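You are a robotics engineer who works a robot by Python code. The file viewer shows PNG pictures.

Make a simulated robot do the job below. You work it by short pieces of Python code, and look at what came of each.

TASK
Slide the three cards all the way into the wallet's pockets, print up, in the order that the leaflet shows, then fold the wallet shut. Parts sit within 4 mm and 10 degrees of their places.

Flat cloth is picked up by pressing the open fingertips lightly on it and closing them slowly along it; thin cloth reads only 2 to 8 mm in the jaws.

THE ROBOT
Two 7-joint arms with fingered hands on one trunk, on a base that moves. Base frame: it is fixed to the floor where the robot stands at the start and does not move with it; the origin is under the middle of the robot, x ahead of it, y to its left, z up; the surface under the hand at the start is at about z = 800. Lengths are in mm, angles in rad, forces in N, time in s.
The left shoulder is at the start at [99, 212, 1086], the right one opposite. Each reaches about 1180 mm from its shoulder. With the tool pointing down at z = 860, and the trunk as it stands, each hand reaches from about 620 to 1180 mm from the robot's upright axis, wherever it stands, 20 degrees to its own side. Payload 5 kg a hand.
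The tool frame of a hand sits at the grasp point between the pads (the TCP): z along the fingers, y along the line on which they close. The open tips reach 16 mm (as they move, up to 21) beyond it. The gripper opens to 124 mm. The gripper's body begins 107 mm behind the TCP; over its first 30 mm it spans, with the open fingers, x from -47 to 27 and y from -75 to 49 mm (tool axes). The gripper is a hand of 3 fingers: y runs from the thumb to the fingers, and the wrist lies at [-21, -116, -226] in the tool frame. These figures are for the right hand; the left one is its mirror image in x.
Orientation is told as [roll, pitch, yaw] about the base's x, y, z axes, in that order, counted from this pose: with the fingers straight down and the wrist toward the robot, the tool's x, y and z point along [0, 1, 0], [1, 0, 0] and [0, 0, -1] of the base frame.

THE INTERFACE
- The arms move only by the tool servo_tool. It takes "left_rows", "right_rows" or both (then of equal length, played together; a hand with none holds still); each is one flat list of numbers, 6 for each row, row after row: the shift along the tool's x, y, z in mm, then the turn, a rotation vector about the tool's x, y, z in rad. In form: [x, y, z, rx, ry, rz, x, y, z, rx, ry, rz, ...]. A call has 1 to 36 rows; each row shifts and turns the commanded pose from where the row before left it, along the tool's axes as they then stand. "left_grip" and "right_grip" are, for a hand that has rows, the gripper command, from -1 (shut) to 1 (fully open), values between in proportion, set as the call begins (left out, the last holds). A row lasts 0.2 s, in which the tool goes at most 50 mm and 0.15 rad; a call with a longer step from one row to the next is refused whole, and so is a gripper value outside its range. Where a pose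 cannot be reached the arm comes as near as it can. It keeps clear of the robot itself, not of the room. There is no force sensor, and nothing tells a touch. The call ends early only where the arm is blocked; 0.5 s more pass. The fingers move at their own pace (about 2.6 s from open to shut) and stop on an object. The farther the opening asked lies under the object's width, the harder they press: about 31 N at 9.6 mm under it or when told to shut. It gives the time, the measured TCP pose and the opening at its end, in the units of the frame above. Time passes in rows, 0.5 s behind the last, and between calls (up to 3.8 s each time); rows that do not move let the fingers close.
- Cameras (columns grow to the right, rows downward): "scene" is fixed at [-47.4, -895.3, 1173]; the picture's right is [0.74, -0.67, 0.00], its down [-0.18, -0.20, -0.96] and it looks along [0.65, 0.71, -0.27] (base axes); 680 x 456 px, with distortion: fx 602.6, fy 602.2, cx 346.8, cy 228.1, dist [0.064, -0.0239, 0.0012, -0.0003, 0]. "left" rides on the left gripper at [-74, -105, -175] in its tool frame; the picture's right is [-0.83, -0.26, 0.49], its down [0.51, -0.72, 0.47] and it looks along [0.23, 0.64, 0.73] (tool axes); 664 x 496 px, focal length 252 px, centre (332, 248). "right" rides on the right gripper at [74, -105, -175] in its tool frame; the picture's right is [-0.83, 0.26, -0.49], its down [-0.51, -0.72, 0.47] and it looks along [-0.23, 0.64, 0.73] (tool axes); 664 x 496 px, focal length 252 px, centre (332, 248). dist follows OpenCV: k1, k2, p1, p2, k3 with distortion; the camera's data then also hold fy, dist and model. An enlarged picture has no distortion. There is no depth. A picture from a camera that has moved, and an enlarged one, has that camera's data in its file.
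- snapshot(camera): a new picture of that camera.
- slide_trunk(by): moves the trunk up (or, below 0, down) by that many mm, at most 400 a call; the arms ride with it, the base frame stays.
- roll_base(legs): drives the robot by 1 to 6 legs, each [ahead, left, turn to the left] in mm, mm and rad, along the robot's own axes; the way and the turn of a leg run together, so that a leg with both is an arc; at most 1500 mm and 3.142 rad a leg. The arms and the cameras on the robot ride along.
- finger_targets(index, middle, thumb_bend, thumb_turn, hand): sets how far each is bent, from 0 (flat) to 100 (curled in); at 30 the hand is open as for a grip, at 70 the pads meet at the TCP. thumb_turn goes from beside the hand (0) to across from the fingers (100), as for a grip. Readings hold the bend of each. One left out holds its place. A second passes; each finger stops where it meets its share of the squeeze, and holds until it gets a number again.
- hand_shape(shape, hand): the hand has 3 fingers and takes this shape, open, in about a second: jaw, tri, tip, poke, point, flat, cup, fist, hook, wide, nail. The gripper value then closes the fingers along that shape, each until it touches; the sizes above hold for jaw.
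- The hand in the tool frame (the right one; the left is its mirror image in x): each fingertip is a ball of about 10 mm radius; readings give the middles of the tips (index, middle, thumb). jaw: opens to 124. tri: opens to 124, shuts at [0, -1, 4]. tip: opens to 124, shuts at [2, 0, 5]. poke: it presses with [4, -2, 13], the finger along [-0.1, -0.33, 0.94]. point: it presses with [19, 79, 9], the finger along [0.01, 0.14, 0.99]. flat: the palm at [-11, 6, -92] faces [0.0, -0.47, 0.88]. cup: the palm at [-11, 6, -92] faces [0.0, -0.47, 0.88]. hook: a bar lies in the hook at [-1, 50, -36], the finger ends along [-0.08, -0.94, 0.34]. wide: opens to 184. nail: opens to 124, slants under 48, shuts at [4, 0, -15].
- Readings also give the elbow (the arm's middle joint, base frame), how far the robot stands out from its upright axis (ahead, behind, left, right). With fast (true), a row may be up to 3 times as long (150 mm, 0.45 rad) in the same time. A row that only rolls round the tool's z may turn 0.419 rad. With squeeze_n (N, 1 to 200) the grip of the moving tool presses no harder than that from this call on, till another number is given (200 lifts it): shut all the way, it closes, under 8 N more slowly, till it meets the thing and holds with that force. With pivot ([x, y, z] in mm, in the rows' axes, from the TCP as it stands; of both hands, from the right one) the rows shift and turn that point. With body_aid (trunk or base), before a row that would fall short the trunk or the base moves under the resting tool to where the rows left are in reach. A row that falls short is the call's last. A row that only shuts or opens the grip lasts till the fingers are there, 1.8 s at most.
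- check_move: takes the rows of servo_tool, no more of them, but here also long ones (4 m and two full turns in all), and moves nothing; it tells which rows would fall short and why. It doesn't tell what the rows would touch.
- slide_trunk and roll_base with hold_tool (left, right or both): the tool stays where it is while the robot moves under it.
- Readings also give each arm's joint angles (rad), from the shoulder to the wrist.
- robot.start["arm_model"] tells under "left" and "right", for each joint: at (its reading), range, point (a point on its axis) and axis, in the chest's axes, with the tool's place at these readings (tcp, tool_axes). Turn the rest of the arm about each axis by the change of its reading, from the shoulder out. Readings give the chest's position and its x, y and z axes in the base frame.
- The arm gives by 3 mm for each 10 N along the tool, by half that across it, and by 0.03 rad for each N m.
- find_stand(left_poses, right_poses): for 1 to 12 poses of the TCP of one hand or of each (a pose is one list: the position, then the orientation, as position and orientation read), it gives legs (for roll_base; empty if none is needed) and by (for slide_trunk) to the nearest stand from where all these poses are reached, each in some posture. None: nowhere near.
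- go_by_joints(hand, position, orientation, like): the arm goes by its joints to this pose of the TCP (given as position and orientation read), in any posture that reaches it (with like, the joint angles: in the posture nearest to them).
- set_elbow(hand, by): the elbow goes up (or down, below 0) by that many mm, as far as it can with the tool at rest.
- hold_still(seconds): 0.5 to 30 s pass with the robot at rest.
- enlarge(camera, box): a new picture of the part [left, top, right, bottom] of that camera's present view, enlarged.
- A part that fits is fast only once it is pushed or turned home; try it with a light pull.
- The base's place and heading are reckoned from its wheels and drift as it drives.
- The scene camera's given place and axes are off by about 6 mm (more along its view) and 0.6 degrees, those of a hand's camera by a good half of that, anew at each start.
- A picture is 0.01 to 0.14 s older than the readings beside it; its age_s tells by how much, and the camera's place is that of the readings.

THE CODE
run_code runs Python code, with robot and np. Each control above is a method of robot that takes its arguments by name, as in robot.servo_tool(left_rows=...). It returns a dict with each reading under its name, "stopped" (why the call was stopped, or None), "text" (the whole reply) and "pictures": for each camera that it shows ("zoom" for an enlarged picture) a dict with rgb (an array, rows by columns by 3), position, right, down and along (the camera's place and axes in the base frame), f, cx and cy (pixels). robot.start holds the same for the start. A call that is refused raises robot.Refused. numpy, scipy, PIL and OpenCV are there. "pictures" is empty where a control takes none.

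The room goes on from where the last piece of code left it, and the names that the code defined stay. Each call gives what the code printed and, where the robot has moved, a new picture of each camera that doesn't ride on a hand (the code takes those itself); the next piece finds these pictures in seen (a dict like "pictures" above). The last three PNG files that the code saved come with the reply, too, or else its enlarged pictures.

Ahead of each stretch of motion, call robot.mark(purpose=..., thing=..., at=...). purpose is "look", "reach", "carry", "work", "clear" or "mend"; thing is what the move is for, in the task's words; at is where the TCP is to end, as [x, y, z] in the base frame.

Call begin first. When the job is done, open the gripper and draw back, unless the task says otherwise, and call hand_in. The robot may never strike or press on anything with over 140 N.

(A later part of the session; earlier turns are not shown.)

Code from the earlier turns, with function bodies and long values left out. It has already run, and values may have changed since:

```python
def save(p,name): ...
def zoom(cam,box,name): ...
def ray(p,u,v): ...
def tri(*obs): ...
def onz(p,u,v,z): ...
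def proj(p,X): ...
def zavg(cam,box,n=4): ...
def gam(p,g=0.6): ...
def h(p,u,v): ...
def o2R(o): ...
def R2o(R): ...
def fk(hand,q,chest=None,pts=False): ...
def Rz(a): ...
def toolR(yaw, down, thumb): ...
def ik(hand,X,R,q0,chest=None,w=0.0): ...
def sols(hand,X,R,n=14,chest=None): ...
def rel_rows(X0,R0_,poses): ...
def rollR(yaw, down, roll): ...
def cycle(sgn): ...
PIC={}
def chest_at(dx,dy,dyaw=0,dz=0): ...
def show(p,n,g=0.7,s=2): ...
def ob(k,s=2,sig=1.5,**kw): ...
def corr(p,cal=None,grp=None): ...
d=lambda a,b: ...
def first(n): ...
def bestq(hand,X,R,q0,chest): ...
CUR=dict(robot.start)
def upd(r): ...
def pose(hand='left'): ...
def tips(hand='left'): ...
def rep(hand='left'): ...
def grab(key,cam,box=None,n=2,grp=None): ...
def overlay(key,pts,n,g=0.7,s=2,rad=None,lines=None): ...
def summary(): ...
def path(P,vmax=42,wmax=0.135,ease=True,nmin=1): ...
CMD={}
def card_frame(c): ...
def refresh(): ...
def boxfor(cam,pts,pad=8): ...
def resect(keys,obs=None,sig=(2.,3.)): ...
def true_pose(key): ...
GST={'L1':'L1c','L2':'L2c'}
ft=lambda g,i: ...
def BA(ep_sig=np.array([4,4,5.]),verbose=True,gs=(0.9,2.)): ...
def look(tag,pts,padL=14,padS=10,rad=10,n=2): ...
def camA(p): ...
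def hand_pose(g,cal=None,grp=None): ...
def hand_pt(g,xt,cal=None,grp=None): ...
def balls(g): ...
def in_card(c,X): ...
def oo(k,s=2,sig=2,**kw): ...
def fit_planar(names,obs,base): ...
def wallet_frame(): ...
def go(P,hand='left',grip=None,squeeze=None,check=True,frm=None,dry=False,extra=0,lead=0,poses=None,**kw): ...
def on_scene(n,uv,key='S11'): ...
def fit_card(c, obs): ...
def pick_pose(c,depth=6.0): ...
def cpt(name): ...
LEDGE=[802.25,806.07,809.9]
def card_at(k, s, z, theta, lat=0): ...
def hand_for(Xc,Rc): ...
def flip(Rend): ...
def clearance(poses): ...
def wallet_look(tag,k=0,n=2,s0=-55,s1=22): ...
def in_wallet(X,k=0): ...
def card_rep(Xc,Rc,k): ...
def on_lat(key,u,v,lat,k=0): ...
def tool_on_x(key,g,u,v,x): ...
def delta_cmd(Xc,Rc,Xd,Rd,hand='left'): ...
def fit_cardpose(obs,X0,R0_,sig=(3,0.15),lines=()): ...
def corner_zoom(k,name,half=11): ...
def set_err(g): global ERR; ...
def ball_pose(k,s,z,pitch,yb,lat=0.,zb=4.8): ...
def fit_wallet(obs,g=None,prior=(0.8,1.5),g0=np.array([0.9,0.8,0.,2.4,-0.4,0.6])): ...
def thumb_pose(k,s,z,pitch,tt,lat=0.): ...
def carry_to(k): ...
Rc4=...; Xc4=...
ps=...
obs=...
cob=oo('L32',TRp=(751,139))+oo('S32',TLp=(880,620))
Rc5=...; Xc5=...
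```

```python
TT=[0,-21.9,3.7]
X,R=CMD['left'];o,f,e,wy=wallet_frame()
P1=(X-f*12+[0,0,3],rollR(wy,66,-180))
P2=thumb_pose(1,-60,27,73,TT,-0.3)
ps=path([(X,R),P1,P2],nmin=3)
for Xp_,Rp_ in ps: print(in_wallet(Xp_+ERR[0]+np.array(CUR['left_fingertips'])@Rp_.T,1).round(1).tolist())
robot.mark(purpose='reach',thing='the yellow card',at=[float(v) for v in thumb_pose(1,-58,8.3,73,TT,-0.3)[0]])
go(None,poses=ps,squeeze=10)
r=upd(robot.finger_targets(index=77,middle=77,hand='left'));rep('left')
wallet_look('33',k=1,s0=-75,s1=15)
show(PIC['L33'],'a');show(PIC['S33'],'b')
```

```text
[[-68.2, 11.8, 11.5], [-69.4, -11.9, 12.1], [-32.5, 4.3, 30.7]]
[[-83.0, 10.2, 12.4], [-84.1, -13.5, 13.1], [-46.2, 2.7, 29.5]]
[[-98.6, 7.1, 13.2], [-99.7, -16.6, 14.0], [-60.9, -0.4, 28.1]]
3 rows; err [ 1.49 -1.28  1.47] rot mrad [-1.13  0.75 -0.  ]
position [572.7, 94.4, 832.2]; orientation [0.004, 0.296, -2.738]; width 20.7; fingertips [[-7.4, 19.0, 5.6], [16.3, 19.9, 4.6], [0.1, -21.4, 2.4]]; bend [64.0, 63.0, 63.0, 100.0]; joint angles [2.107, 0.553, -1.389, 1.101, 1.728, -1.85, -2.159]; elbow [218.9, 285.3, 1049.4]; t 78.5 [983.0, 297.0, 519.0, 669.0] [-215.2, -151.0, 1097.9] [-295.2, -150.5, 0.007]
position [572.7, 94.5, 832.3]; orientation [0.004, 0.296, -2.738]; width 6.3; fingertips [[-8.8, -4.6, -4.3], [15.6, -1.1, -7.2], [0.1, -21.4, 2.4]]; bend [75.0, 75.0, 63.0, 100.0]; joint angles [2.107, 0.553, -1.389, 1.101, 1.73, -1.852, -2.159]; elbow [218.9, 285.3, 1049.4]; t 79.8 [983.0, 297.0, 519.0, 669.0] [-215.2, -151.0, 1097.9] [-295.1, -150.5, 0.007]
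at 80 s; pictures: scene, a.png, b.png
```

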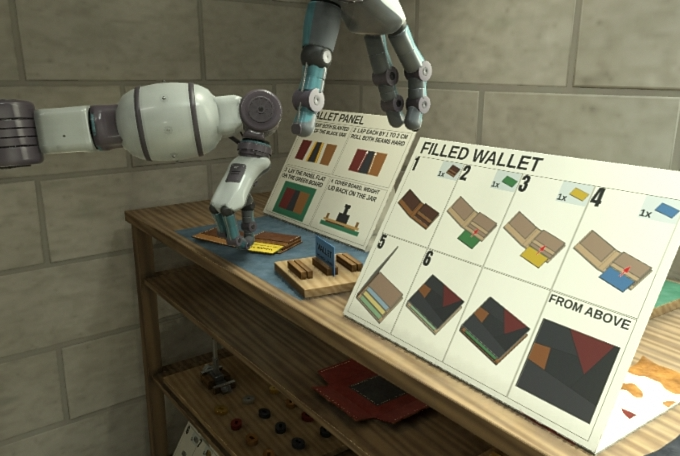

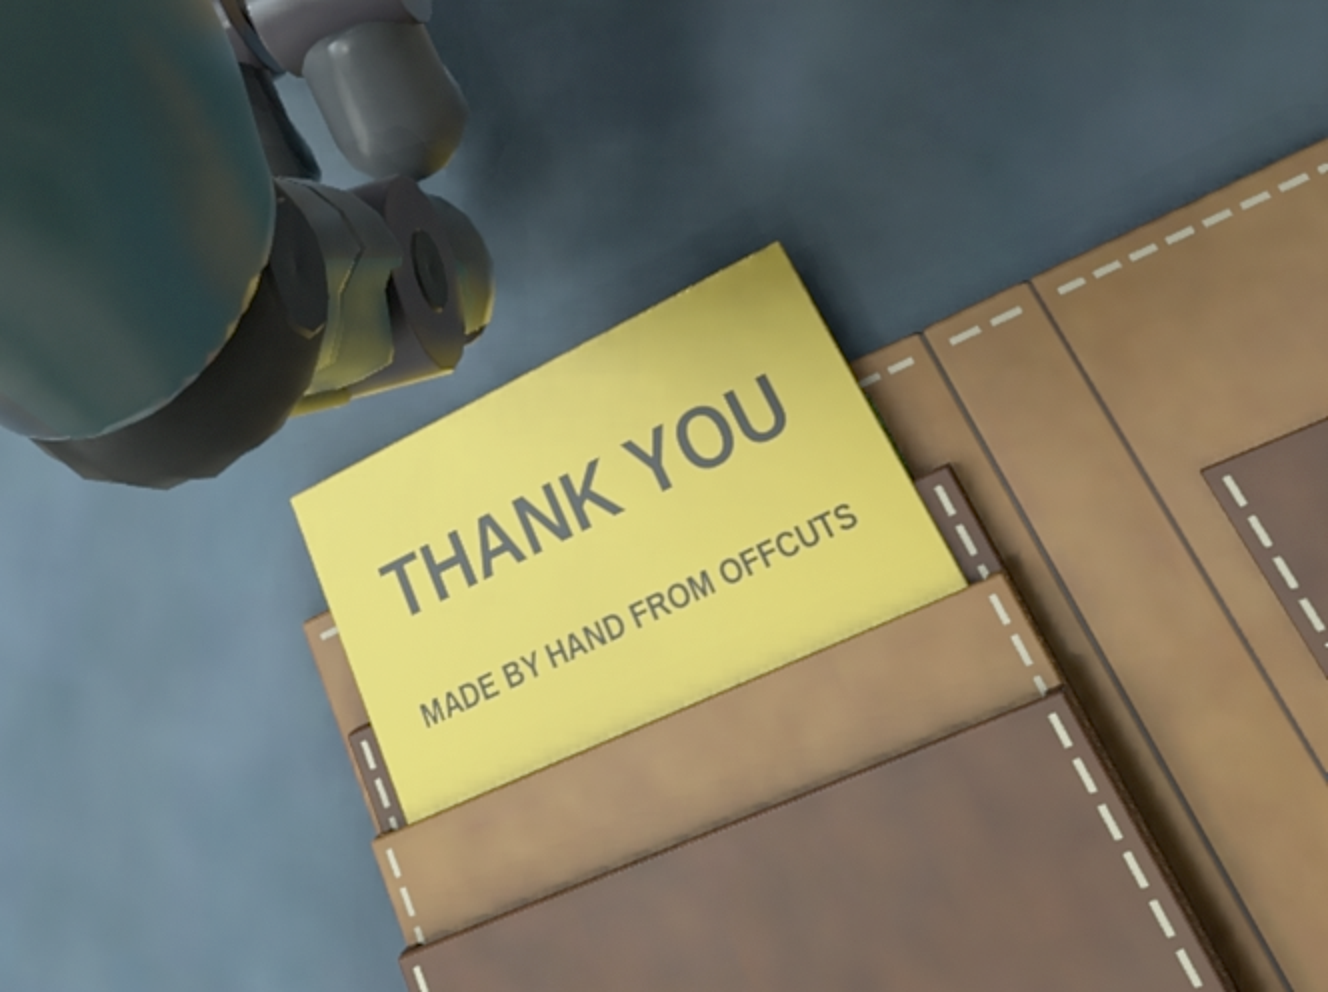

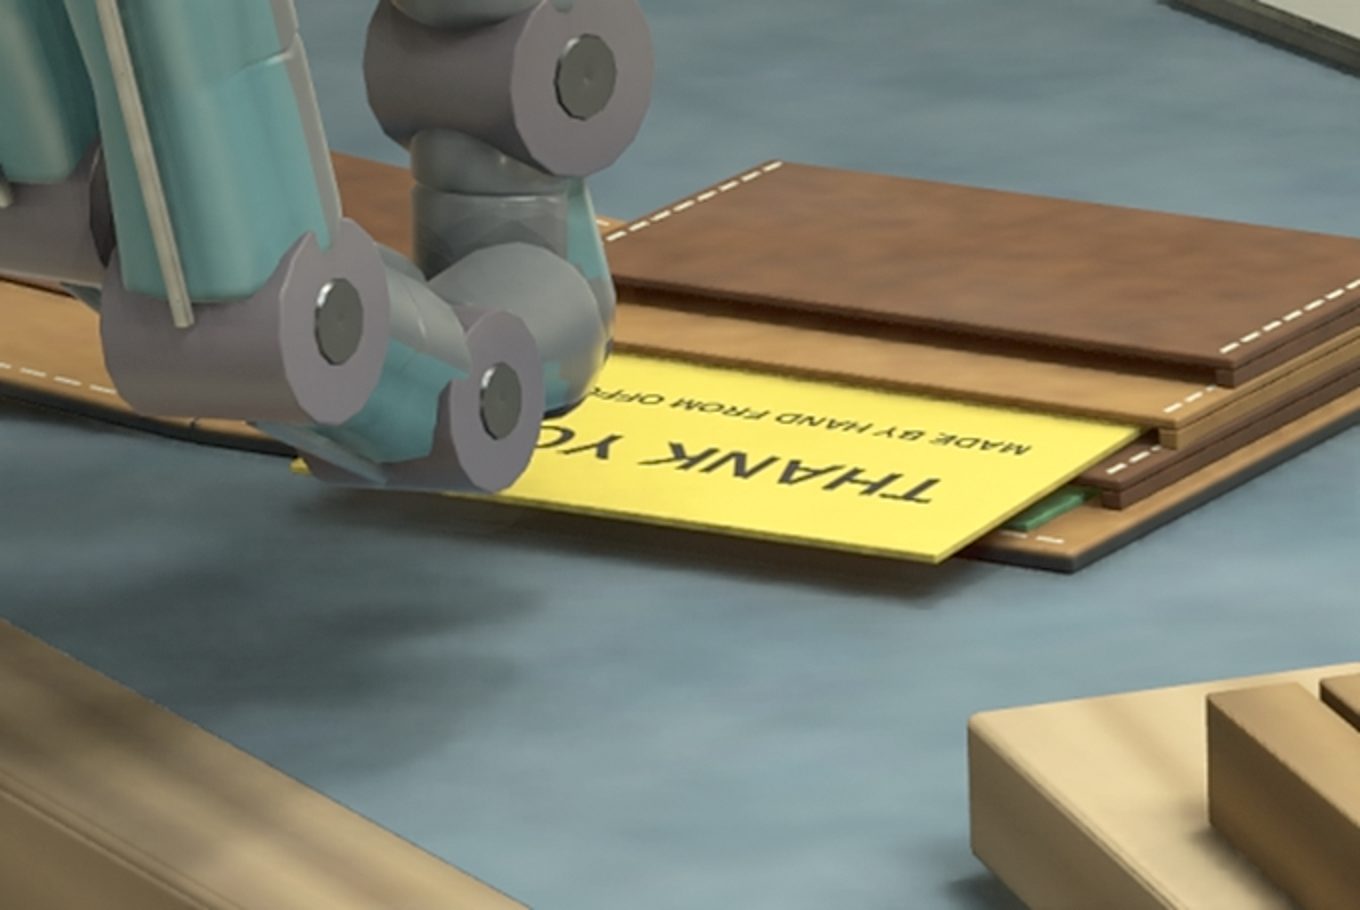

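```python
obs=oo('L33',l_nL=(948,464), m_nL=(1002,572), m_nR=(373,841),t_nL=(1061,684), t_nR=(400,956), b_nL=(921,332), s_nL=(1028,281), cp_nR=(1201,471),l_nR=(349,734),b_nR=(304,622))+oo('S33',l_nR=(1119,484), b_nR=(1072,557), t_nR=(1235,361), m_nR=(1176,423),t_fL=(778,159))
fit_wallet(obs,'L33')
set_err('L33')
cob=oo('L33',TRp=(778,241),TLp=(291,498))+oo('S33',TLp=(937,555))
Xc5,Rc5=fit_cardpose(cob,*card_at(1,7.4,1.5,-3,0.),sig=(3,0.05),lines=[('L33','TRp','BRp',968,584),('L33','TLp','BLp',408,825),('S33','TLp','TRp',520,497),('S33','TLp','BLp',1138,428)])
card_rep(Xc5,Rc5,1)
B=in_wallet(np.array([hand_pt('L33',ft('L33',i)) for i in range(3)]),1);print('balls',B)
for uv in [(500,400),(500,492),(335,320),(335,425)]: print(uv,on_lat('S33',*uv,B[1,1]-9,1))
print(799.8-LEDGE[1])
```

```text
wallet shift [14.25  6.    5.14] cam [ 0.63  1.2  -0.48  3.67  0.3  -1.52] res 3.2217440197648557
err [2.16 0.5  0.47] [3.48 0.86 0.27]
card fit res [-0.04  0.17  0.08 -0.37  0.24 -0.21 -0.69  0.79  0.13  0.27]
corners (s,lat,z): lead left [[ 6.62 42.97  1.26]] lead right [[  8.25 -42.32   1.73]] trail [[-47.1   41.93  -1.54]] [[-45.47 -43.36  -1.07]] theta -2.9894001082038106
balls [[-79.64   8.69  30.59]
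 [-83.84 -15.71  32.33]
 [-61.61  -0.21  29.11]]
(500, 400) [-102.62  -24.71   31.23]
(500, 492) [-103.31  -24.71   21.09]
(335, 320) [-132.15  -24.71   47.93]
(335, 425) [-132.98  -24.71   36.69]
-6.2700000000000955
at 80 s; pictures: none, as the robot has not moved
```

```python
TT=[0,-21.5,2.7]
ps=[thumb_pose(1,s,z,73,TT,-0.5) for s,z in [(-60.5,20),(-59.5,12.5),(-58.5,8.8),(-57,8.4)]]
robot.mark(purpose='reach',thing='the yellow card',at=[float(v) for v in ps[-1][0]])
go(None,poses=ps)
wallet_look('34',k=1,s0=-75,s1=15)
show(PIC['L34'],'a');show(PIC['S34'],'b')
```

```text
4 rows; err [ 0.17 -1.95  1.2 ] rot mrad [-0.32  0.01 -0.04]
position [575.6, 95.1, 811.5]; orientation [0.004, 0.296, -2.738]; width 4.9; fingertips [[-8.5, -7.4, -7.7], [14.0, -6.5, -10.8], [0.1, -21.4, 2.4]]; bend [77.0, 77.0, 63.0, 100.0]; joint angles [2.082, 0.545, -1.389, 1.08, 1.71, -1.833, -2.176]; elbow [225.6, 281.9, 1041.2]; t 80.8 [987.0, 297.0, 515.0, 669.0] [-215.2, -151.0, 1097.9] [-295.2, -150.5, 0.007]
at 81 s; pictures: scene, a.png, b.png
```

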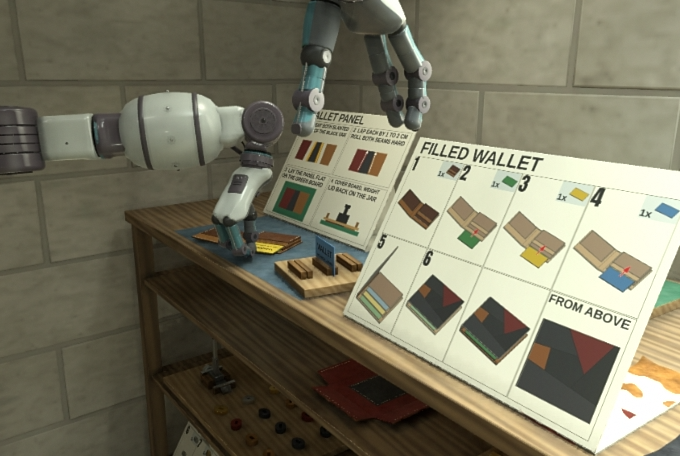

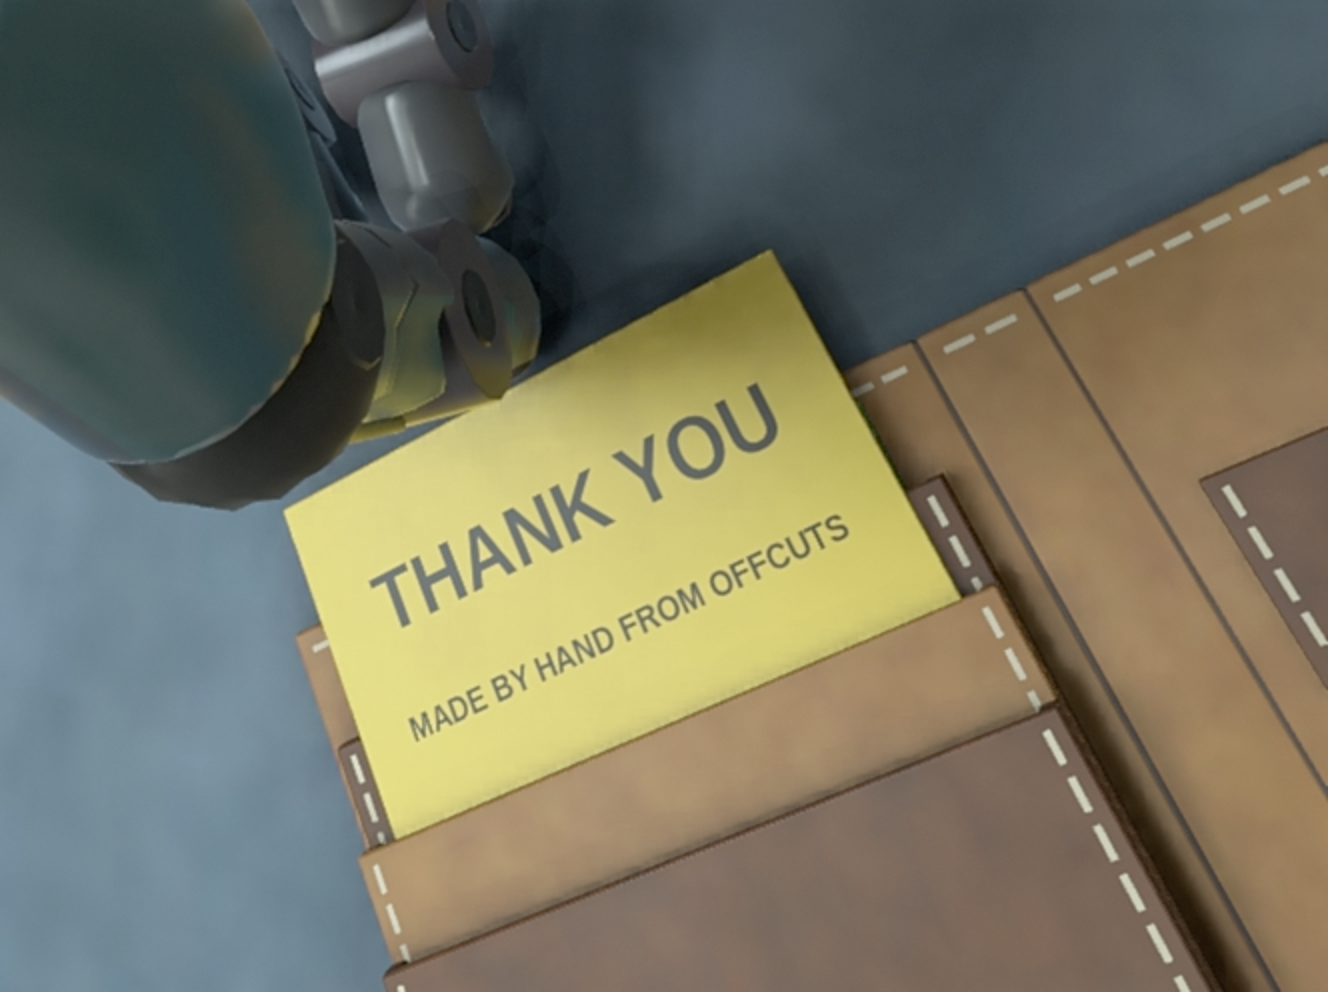

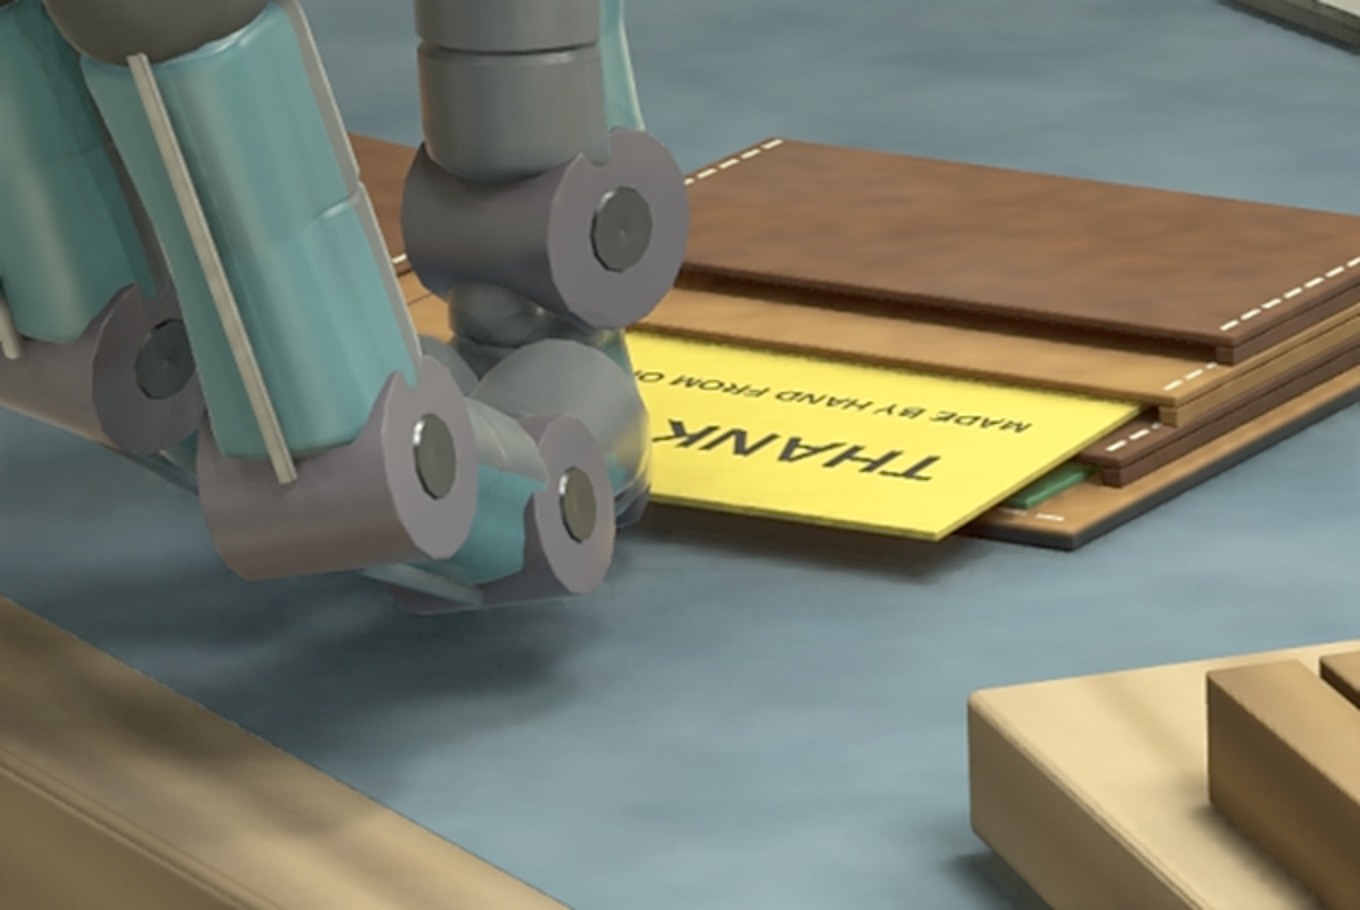

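```python
obs=oo('L34',l_nL=(944,473), m_nL=(996,585), m_nR=(359,857),t_nL=(1057,700), t_nR=(384,974), b_nL=(916,340), s_nL=(1025,288), cp_nR=(1199,481),l_nR=(338,748),b_nR=(296,635))+oo('S34',l_nR=(1119,462), b_nR=(1072,535), t_nR=(1235,339), m_nR=(1176,401),t_fL=(778,137))
fit_wallet(obs,'L34')
set_err('L34')
B=in_wallet(np.array([hand_pt('L34',ft('L34',i)) for i in range(3)]),1);print('balls',B)
o,f,e,wy=wallet_frame()
grab('Lz34','left',boxfor('left',[hand_pt('L34',ft('L34',2))+d for d in ([0,0,-10],f*18-[0,0,10],e*14,-e*14)],2),2,grp='L34')
overlay('Lz34',[hand_pt('L34',ft('L34',2))],'a',rad=10)
```

```text
wallet shift [14.27  6.    5.06] cam [-0.57  1.28 -1.85  4.38  1.49 -1.28] res 3.15182845441592
err [ 1.86 -0.35 -0.38] [ 3.37  1.48 -0.88]
balls [[-74.14   7.25  13.38]
 [-75.9  -15.25  16.08]
 [-57.8   -1.35   7.8 ]]
at 81 s; pictures: a.png
```

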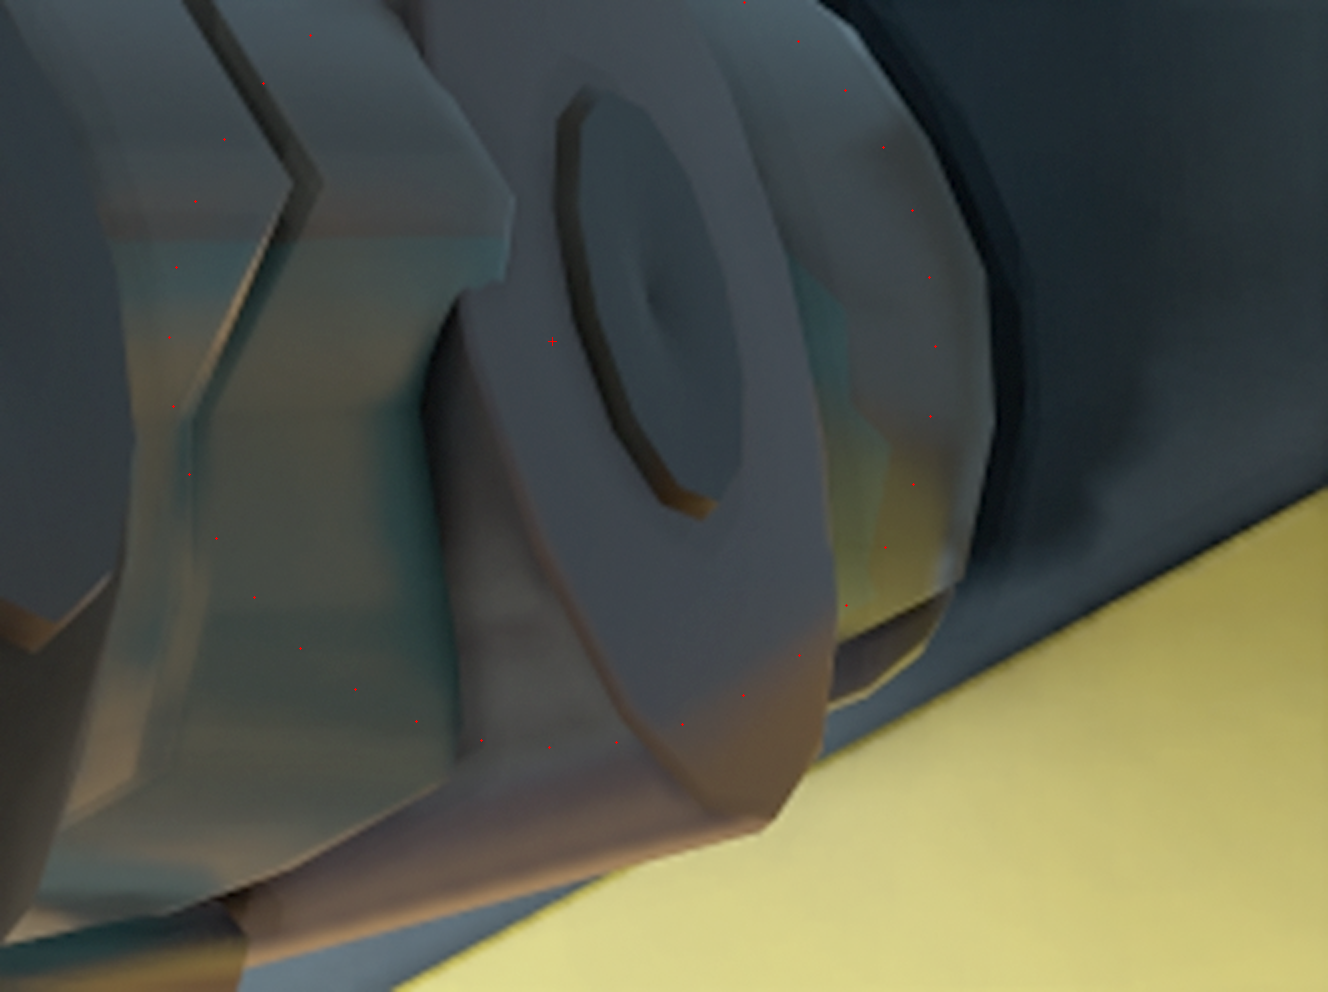

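```python
TT=[0.1,-21.4,2.4]
ps=[thumb_pose(1,s,z,73,TT,-0.5) for s,z in [(-54.5,8.0),(-50,8.3),(-45,8.6),(-40,8.8),(-35,9.0),(-30,9.0),(-26.5,9.0)]]
robot.mark(purpose='work',thing='the yellow card',at=[float(v) for v in thumb_pose(1,-20.5,10,73,TT,-0.5)[0]])
go(None,poses=ps)
wallet_look('35',k=1,s0=-50,s1=25)
show(PIC['L35'],'a');show(PIC['S35'],'b')
```

```text
7 rows; err [-0.62 -1.77  1.52] rot mrad [ 0.94  2.3  -0.25]
position [603.3, 108.3, 813.0]; orientation [0.002, 0.295, -2.739]; width 5.0; fingertips [[-8.3, -7.5, -9.0], [14.0, -6.5, -10.8], [0.1, -21.4, 2.4]]; bend [77.0, 77.0, 63.0, 100.0]; joint angles [2.105, 0.485, -1.412, 0.922, 1.7, -1.841, -2.276]; elbow [238.6, 258.3, 1051.5]; t 82.6 [1015.0, 297.0, 486.0, 669.0] [-215.7, -151.2, 1099.5] [-295.1, -150.5, 0.007]
at 83 s; pictures: scene, a.png, b.png
```

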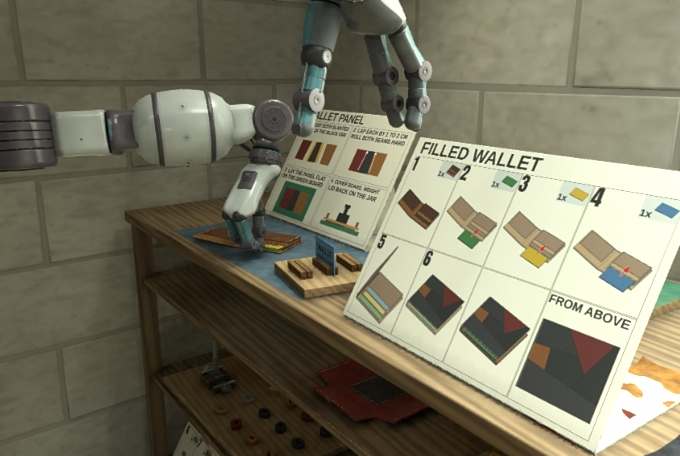

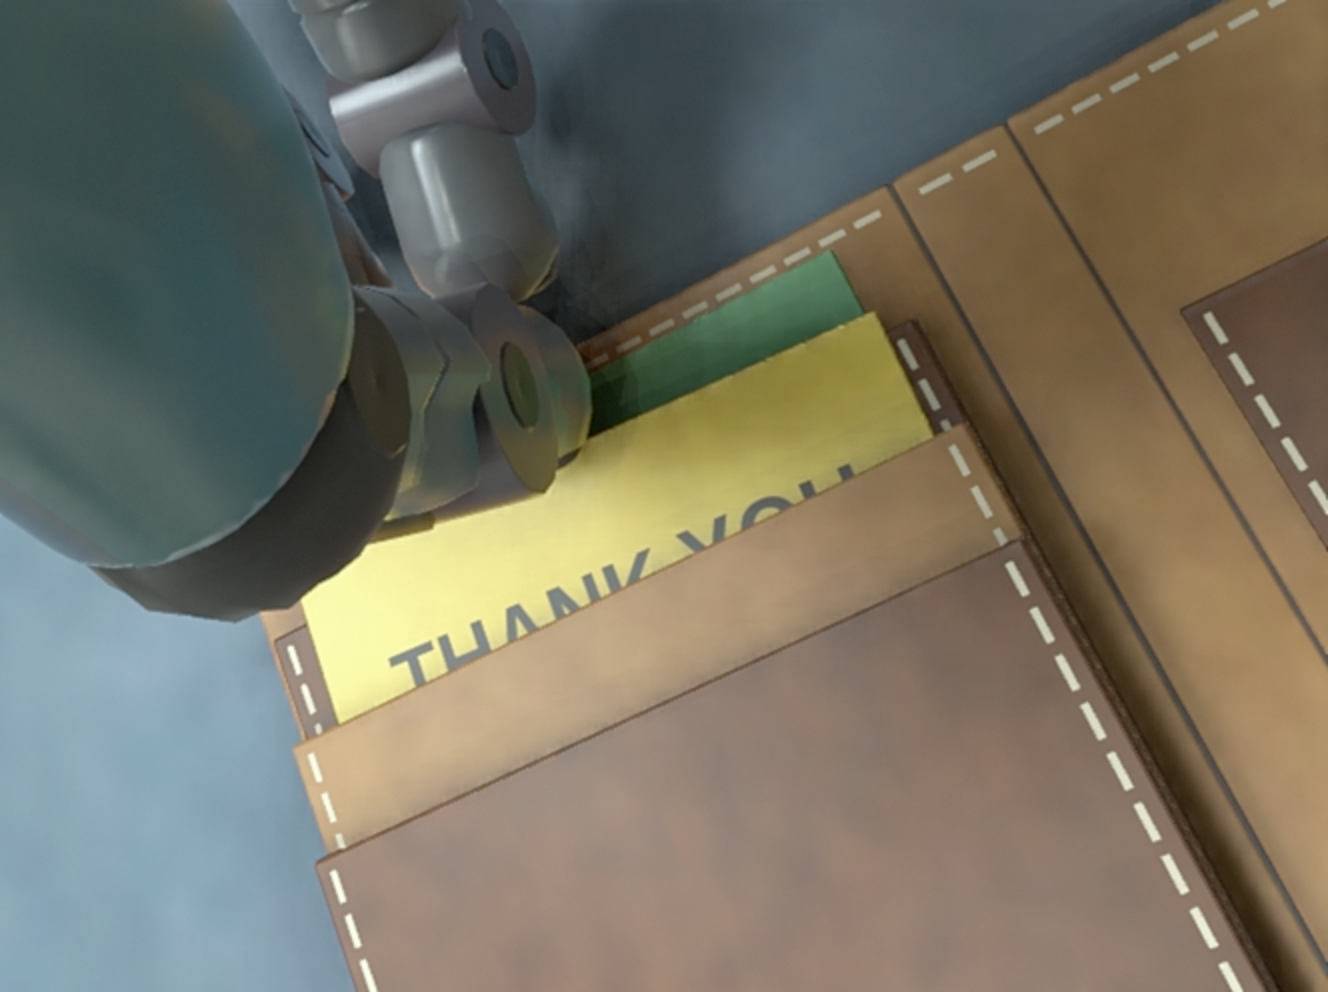

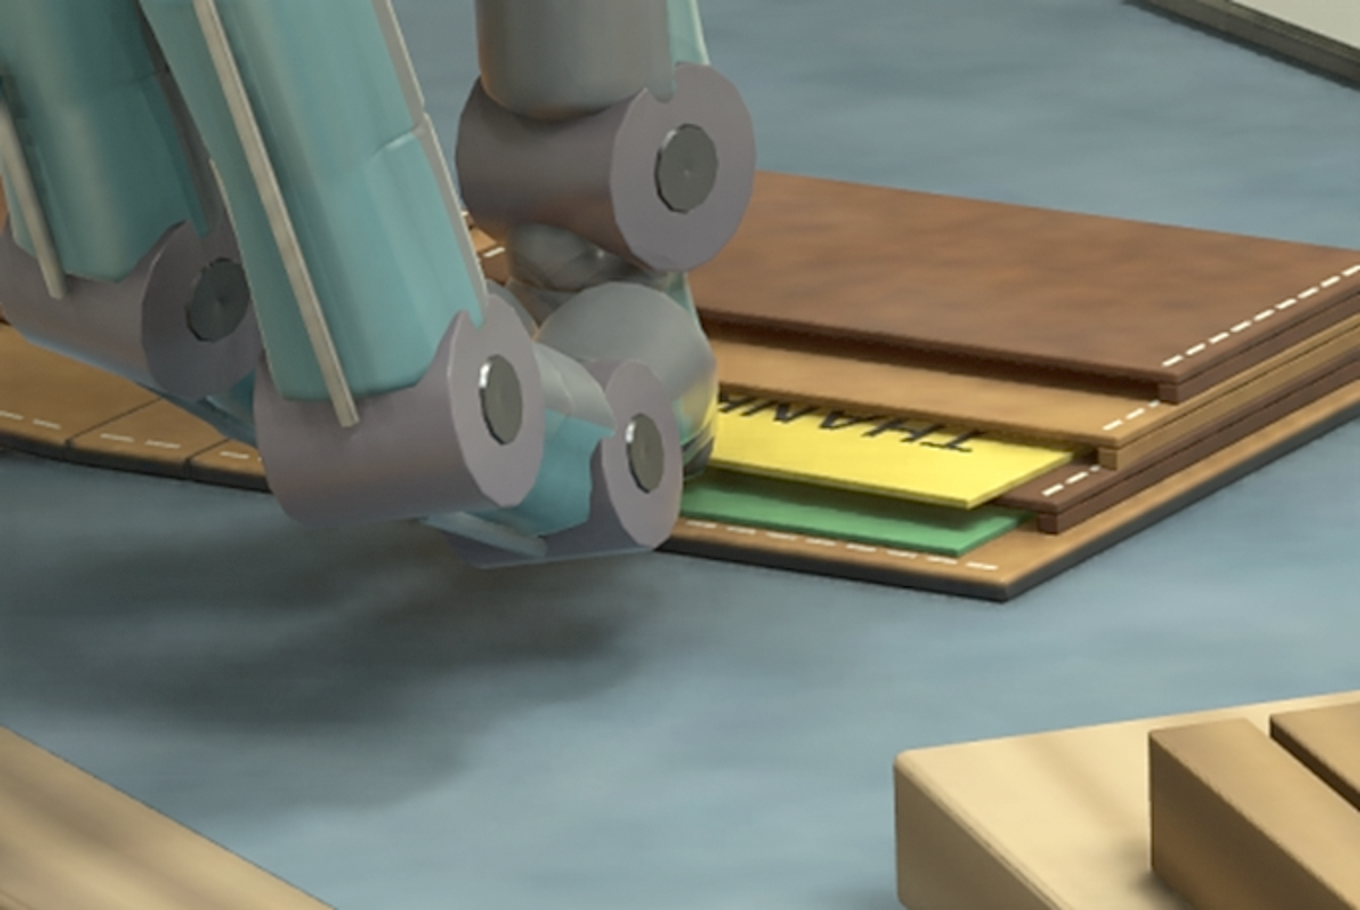

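```python
obs=oo('L35',l_nL=(915,320), m_nL=(967,423), m_nR=(293,748),t_nL=(1024,536), t_nR=(316,864), b_nL=(888,184), s_nL=(1005,123), cp_nR=(1181,312),l_nR=(274,641))+oo('S35',l_nR=(1056,507), b_nR=(1005,585), t_nR=(1177,375), m_nR=(1115,442),b_nL=(187,463))
fit_wallet(obs,'L35')
set_err('L35')
B=in_wallet(np.array([hand_pt('L35',ft('L35',i)) for i in range(3)]),1);print('balls',B)
def on_z(key,u,v,z,k):
    c,dd=ray(corr(PIC[key]),u/2,v/2);t=(LEDGE[k]+z-c[2])/dd[2];return in_wallet(c+t*dd,k)[0]
print(on_z('L35',875,312,1.25,1),on_z('L35',590,438,1.25,1),on_z('S35',968,500,1.25,1))
print('green',on_z('L35',832,250,1.25,0),on_z('S35',957,548,1.25,0))
th=hand_pt('L35',ft('L35',2));o,f,e,wy=wallet_frame()
grab('Sz35','scene',boxfor('scene',[th+d for d in ([0,0,-16],f*22-[0,0,10],e*5,-e*30,[0,0,3])],2),4,grp='S')
show(PIC['Sz35'],'a')
```

```text
wallet shift [13.86  5.96  5.27] cam [-0.09  0.59 -1.8   3.72  0.78  0.09] res 2.3960791303306905
err [ 1.87 -0.91  0.11] [4.23 2.34 2.23]
balls [[-42.95   7.37  16.33]
 [-44.44 -14.93  17.73]
 [-26.33  -1.03   9.47]]
[-15.52  44.34   1.25] [-17.57   4.81   1.25] [-18.39 -40.14   1.25]
green [-11.92  42.72   1.25] [-10.4  -41.58   1.25]
at 83 s; pictures: a.png
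```

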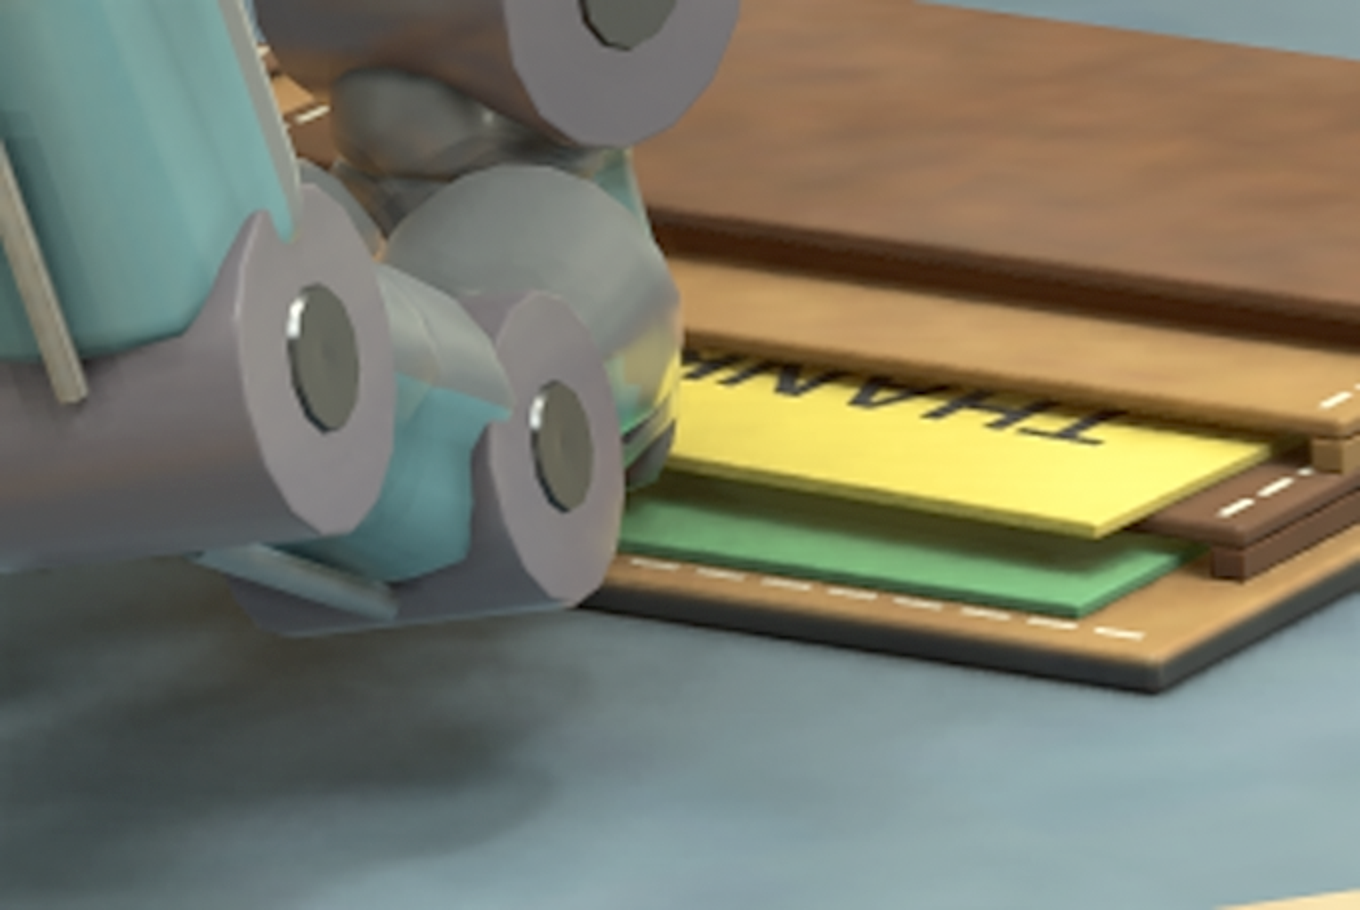

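```python
ps=[thumb_pose(1,s,z,73,TT,-1.0) for s,z in [(-24.3,10.0),(-22.2,10.25),(-20.5,10.25)]]
robot.mark(purpose='work',thing='the yellow card',at=[float(v) for v in ps[-1][0]])
go(None,poses=ps)
wallet_look('36',k=1,s0=-50,s1=25)
show(PIC['L36'],'a');show(PIC['S36'],'b')
```

```text
3 rows; err [ 0.43 -1.38  0.95] rot mrad [2.19 2.23 1.23]
position [609.7, 111.0, 813.2]; orientation [0.002, 0.296, -2.737]; width 4.9; fingertips [[-8.3, -7.5, -9.0], [14.0, -6.5, -10.8], [0.1, -21.4, 2.4]]; bend [77.0, 77.0, 63.0, 100.0]; joint angles [2.107, 0.473, -1.412, 0.89, 1.693, -1.845, -2.297]; elbow [238.1, 248.4, 1052.3]; t 83.4 [1020.0, 297.0, 480.0, 669.0] [-215.8, -151.1, 1099.5] [-295.2, -150.5, 0.007]
at 83 s; pictures: scene, a.png, b.png
```

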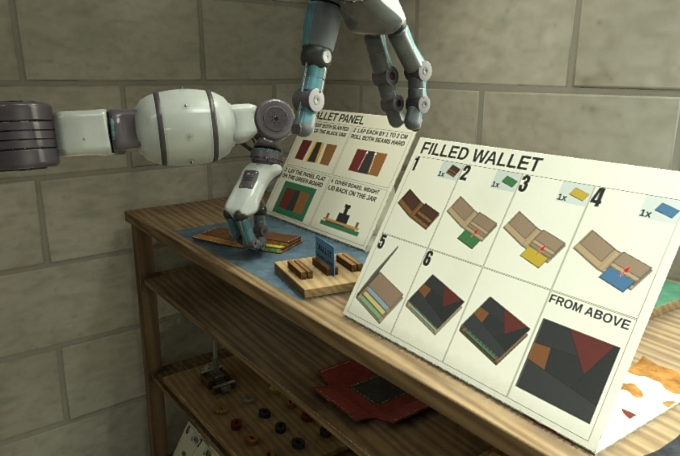

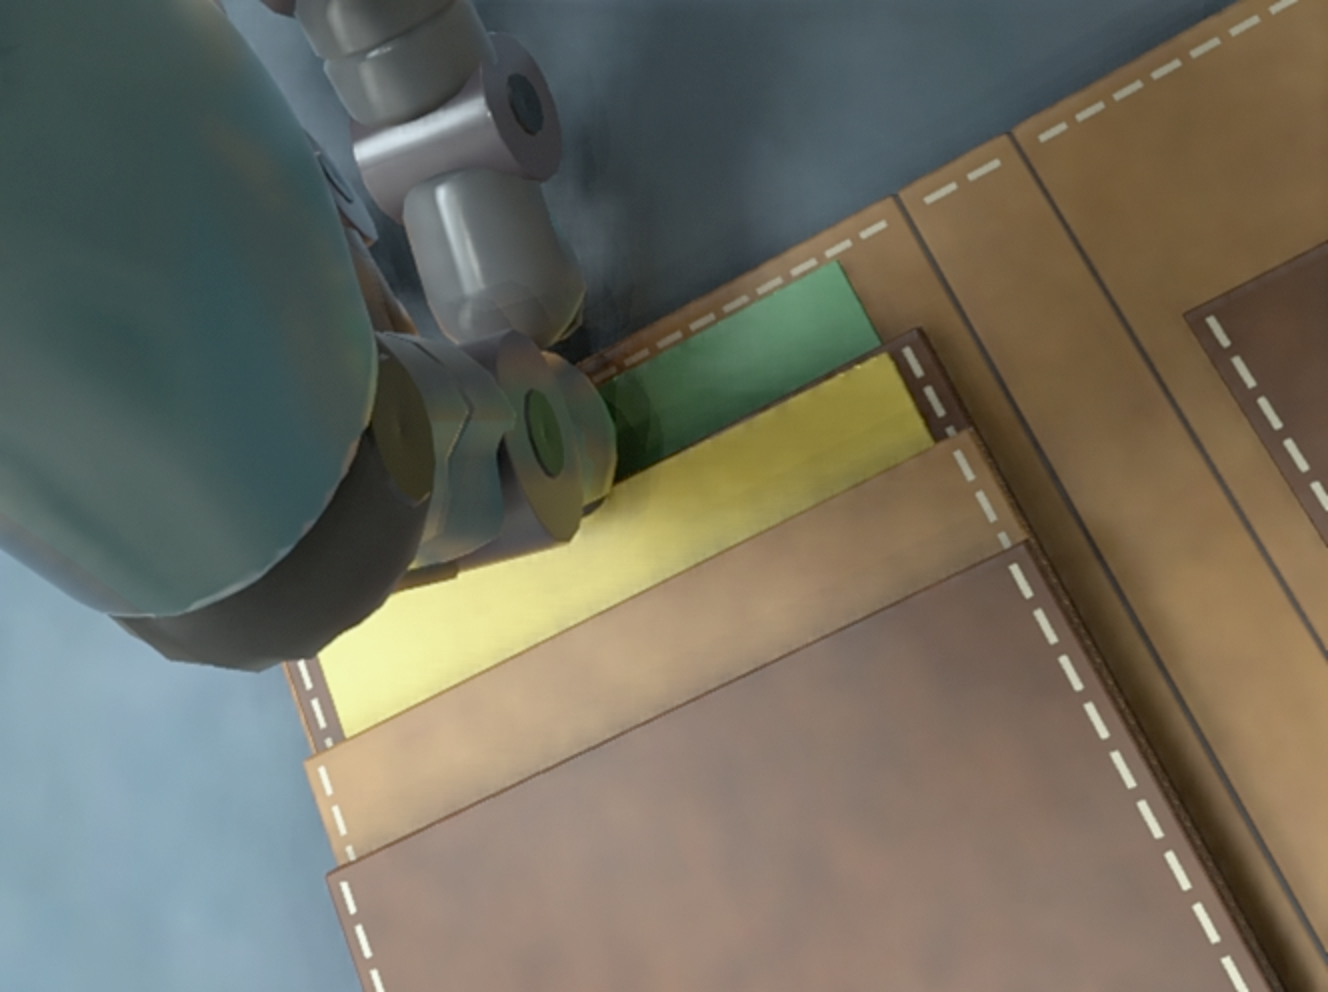

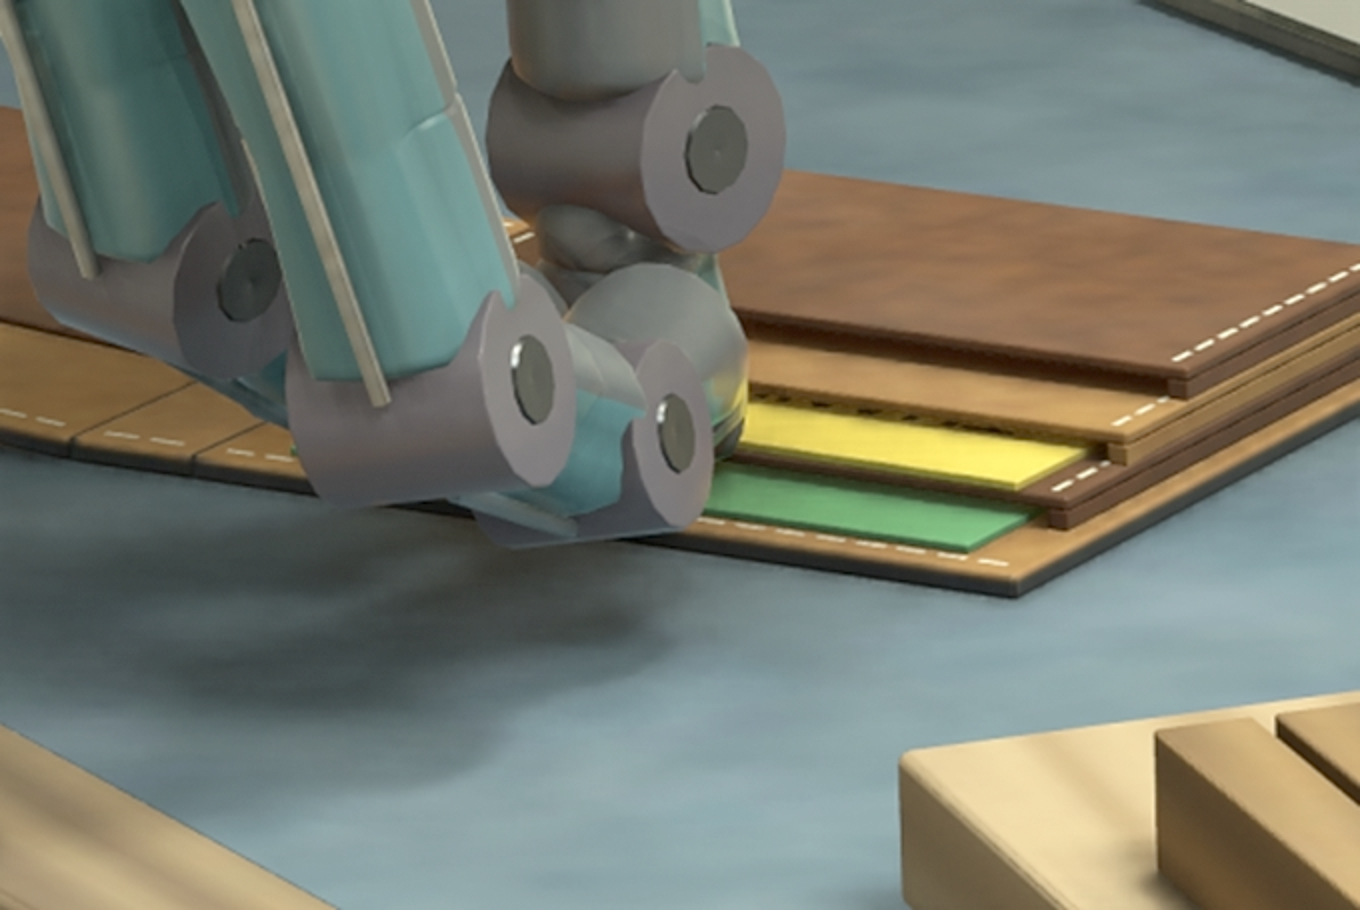

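```python
obs=oo('L36',l_nL=(920,327), m_nL=(972,428), m_nR=(304,763),t_nL=(1029,539), t_nR=(327,877), b_nL=(894,194), s_nL=(1011,131), cp_nR=(1184,315))+oo('S36',l_nR=(1066,504), b_nR=(1016,582), t_nR=(1188,372), m_nR=(1126,439),b_nL=(192,461))
fit_wallet(obs,'L36')
set_err('L36')
B=in_wallet(np.array([hand_pt('L36',ft('L36',i)) for i in range(3)]),1);print('balls',B)
print(on_z('L36',889,352,1.25,1),on_z('L36',615,487,1.25,1),on_z('S36',1018,484,1.25,1))
print('green',on_z('L36',838,261,1.25,0),on_z('S36',967,545,1.25,0))
print(wallet_frame())
print(pick_pose('b',6.5),card_frame('b'))
print([k for k in PIC if '26' in k or '27' in k])
show(PIC['L26'],'a');show(PIC['L27'],'b');show(PIC['S27'],'c')
```

```text
wallet shift [14.51  5.91  5.65] cam [-0.49 -0.04 -1.45  3.06  1.02 -0.22] res 2.464870888082487
err [ 1.53 -1.18 -0.46] [4.38 2.22 0.85]
balls [[-38.06   7.75  16.52]
 [-39.72 -14.54  17.95]
 [-21.5   -0.79   9.69]]
[-11.83  43.35   1.25] [-12.67   4.78   1.25] [-12.54 -41.57   1.25]
green [-11.83  42.6    1.25] [-10.46 -41.51   1.25]
(array([637.92, 123.6 , 806.07]), array([0.92, 0.4 , 0.  ]), array([-0.4 ,  0.92,  0.  ]), np.float64(23.585322436089395))
(array([ 615.28, -107.16,  870.34]), array([[ 0.3 ,  0.95,  0.  ],
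       [ 0.95, -0.3 , -0.  ],
       [ 0.  ,  0.  , -1.  ]])) (array([ 616.18, -103.25,  872.24]), array([0.3 , 0.95, 0.  ]), array([ 0., -0.,  1.]), np.float64(-17.367339076946532))
['L26', 'S26', 'L27', 'S27']
at 83 s; pictures: a.png, b.png, c.png
```

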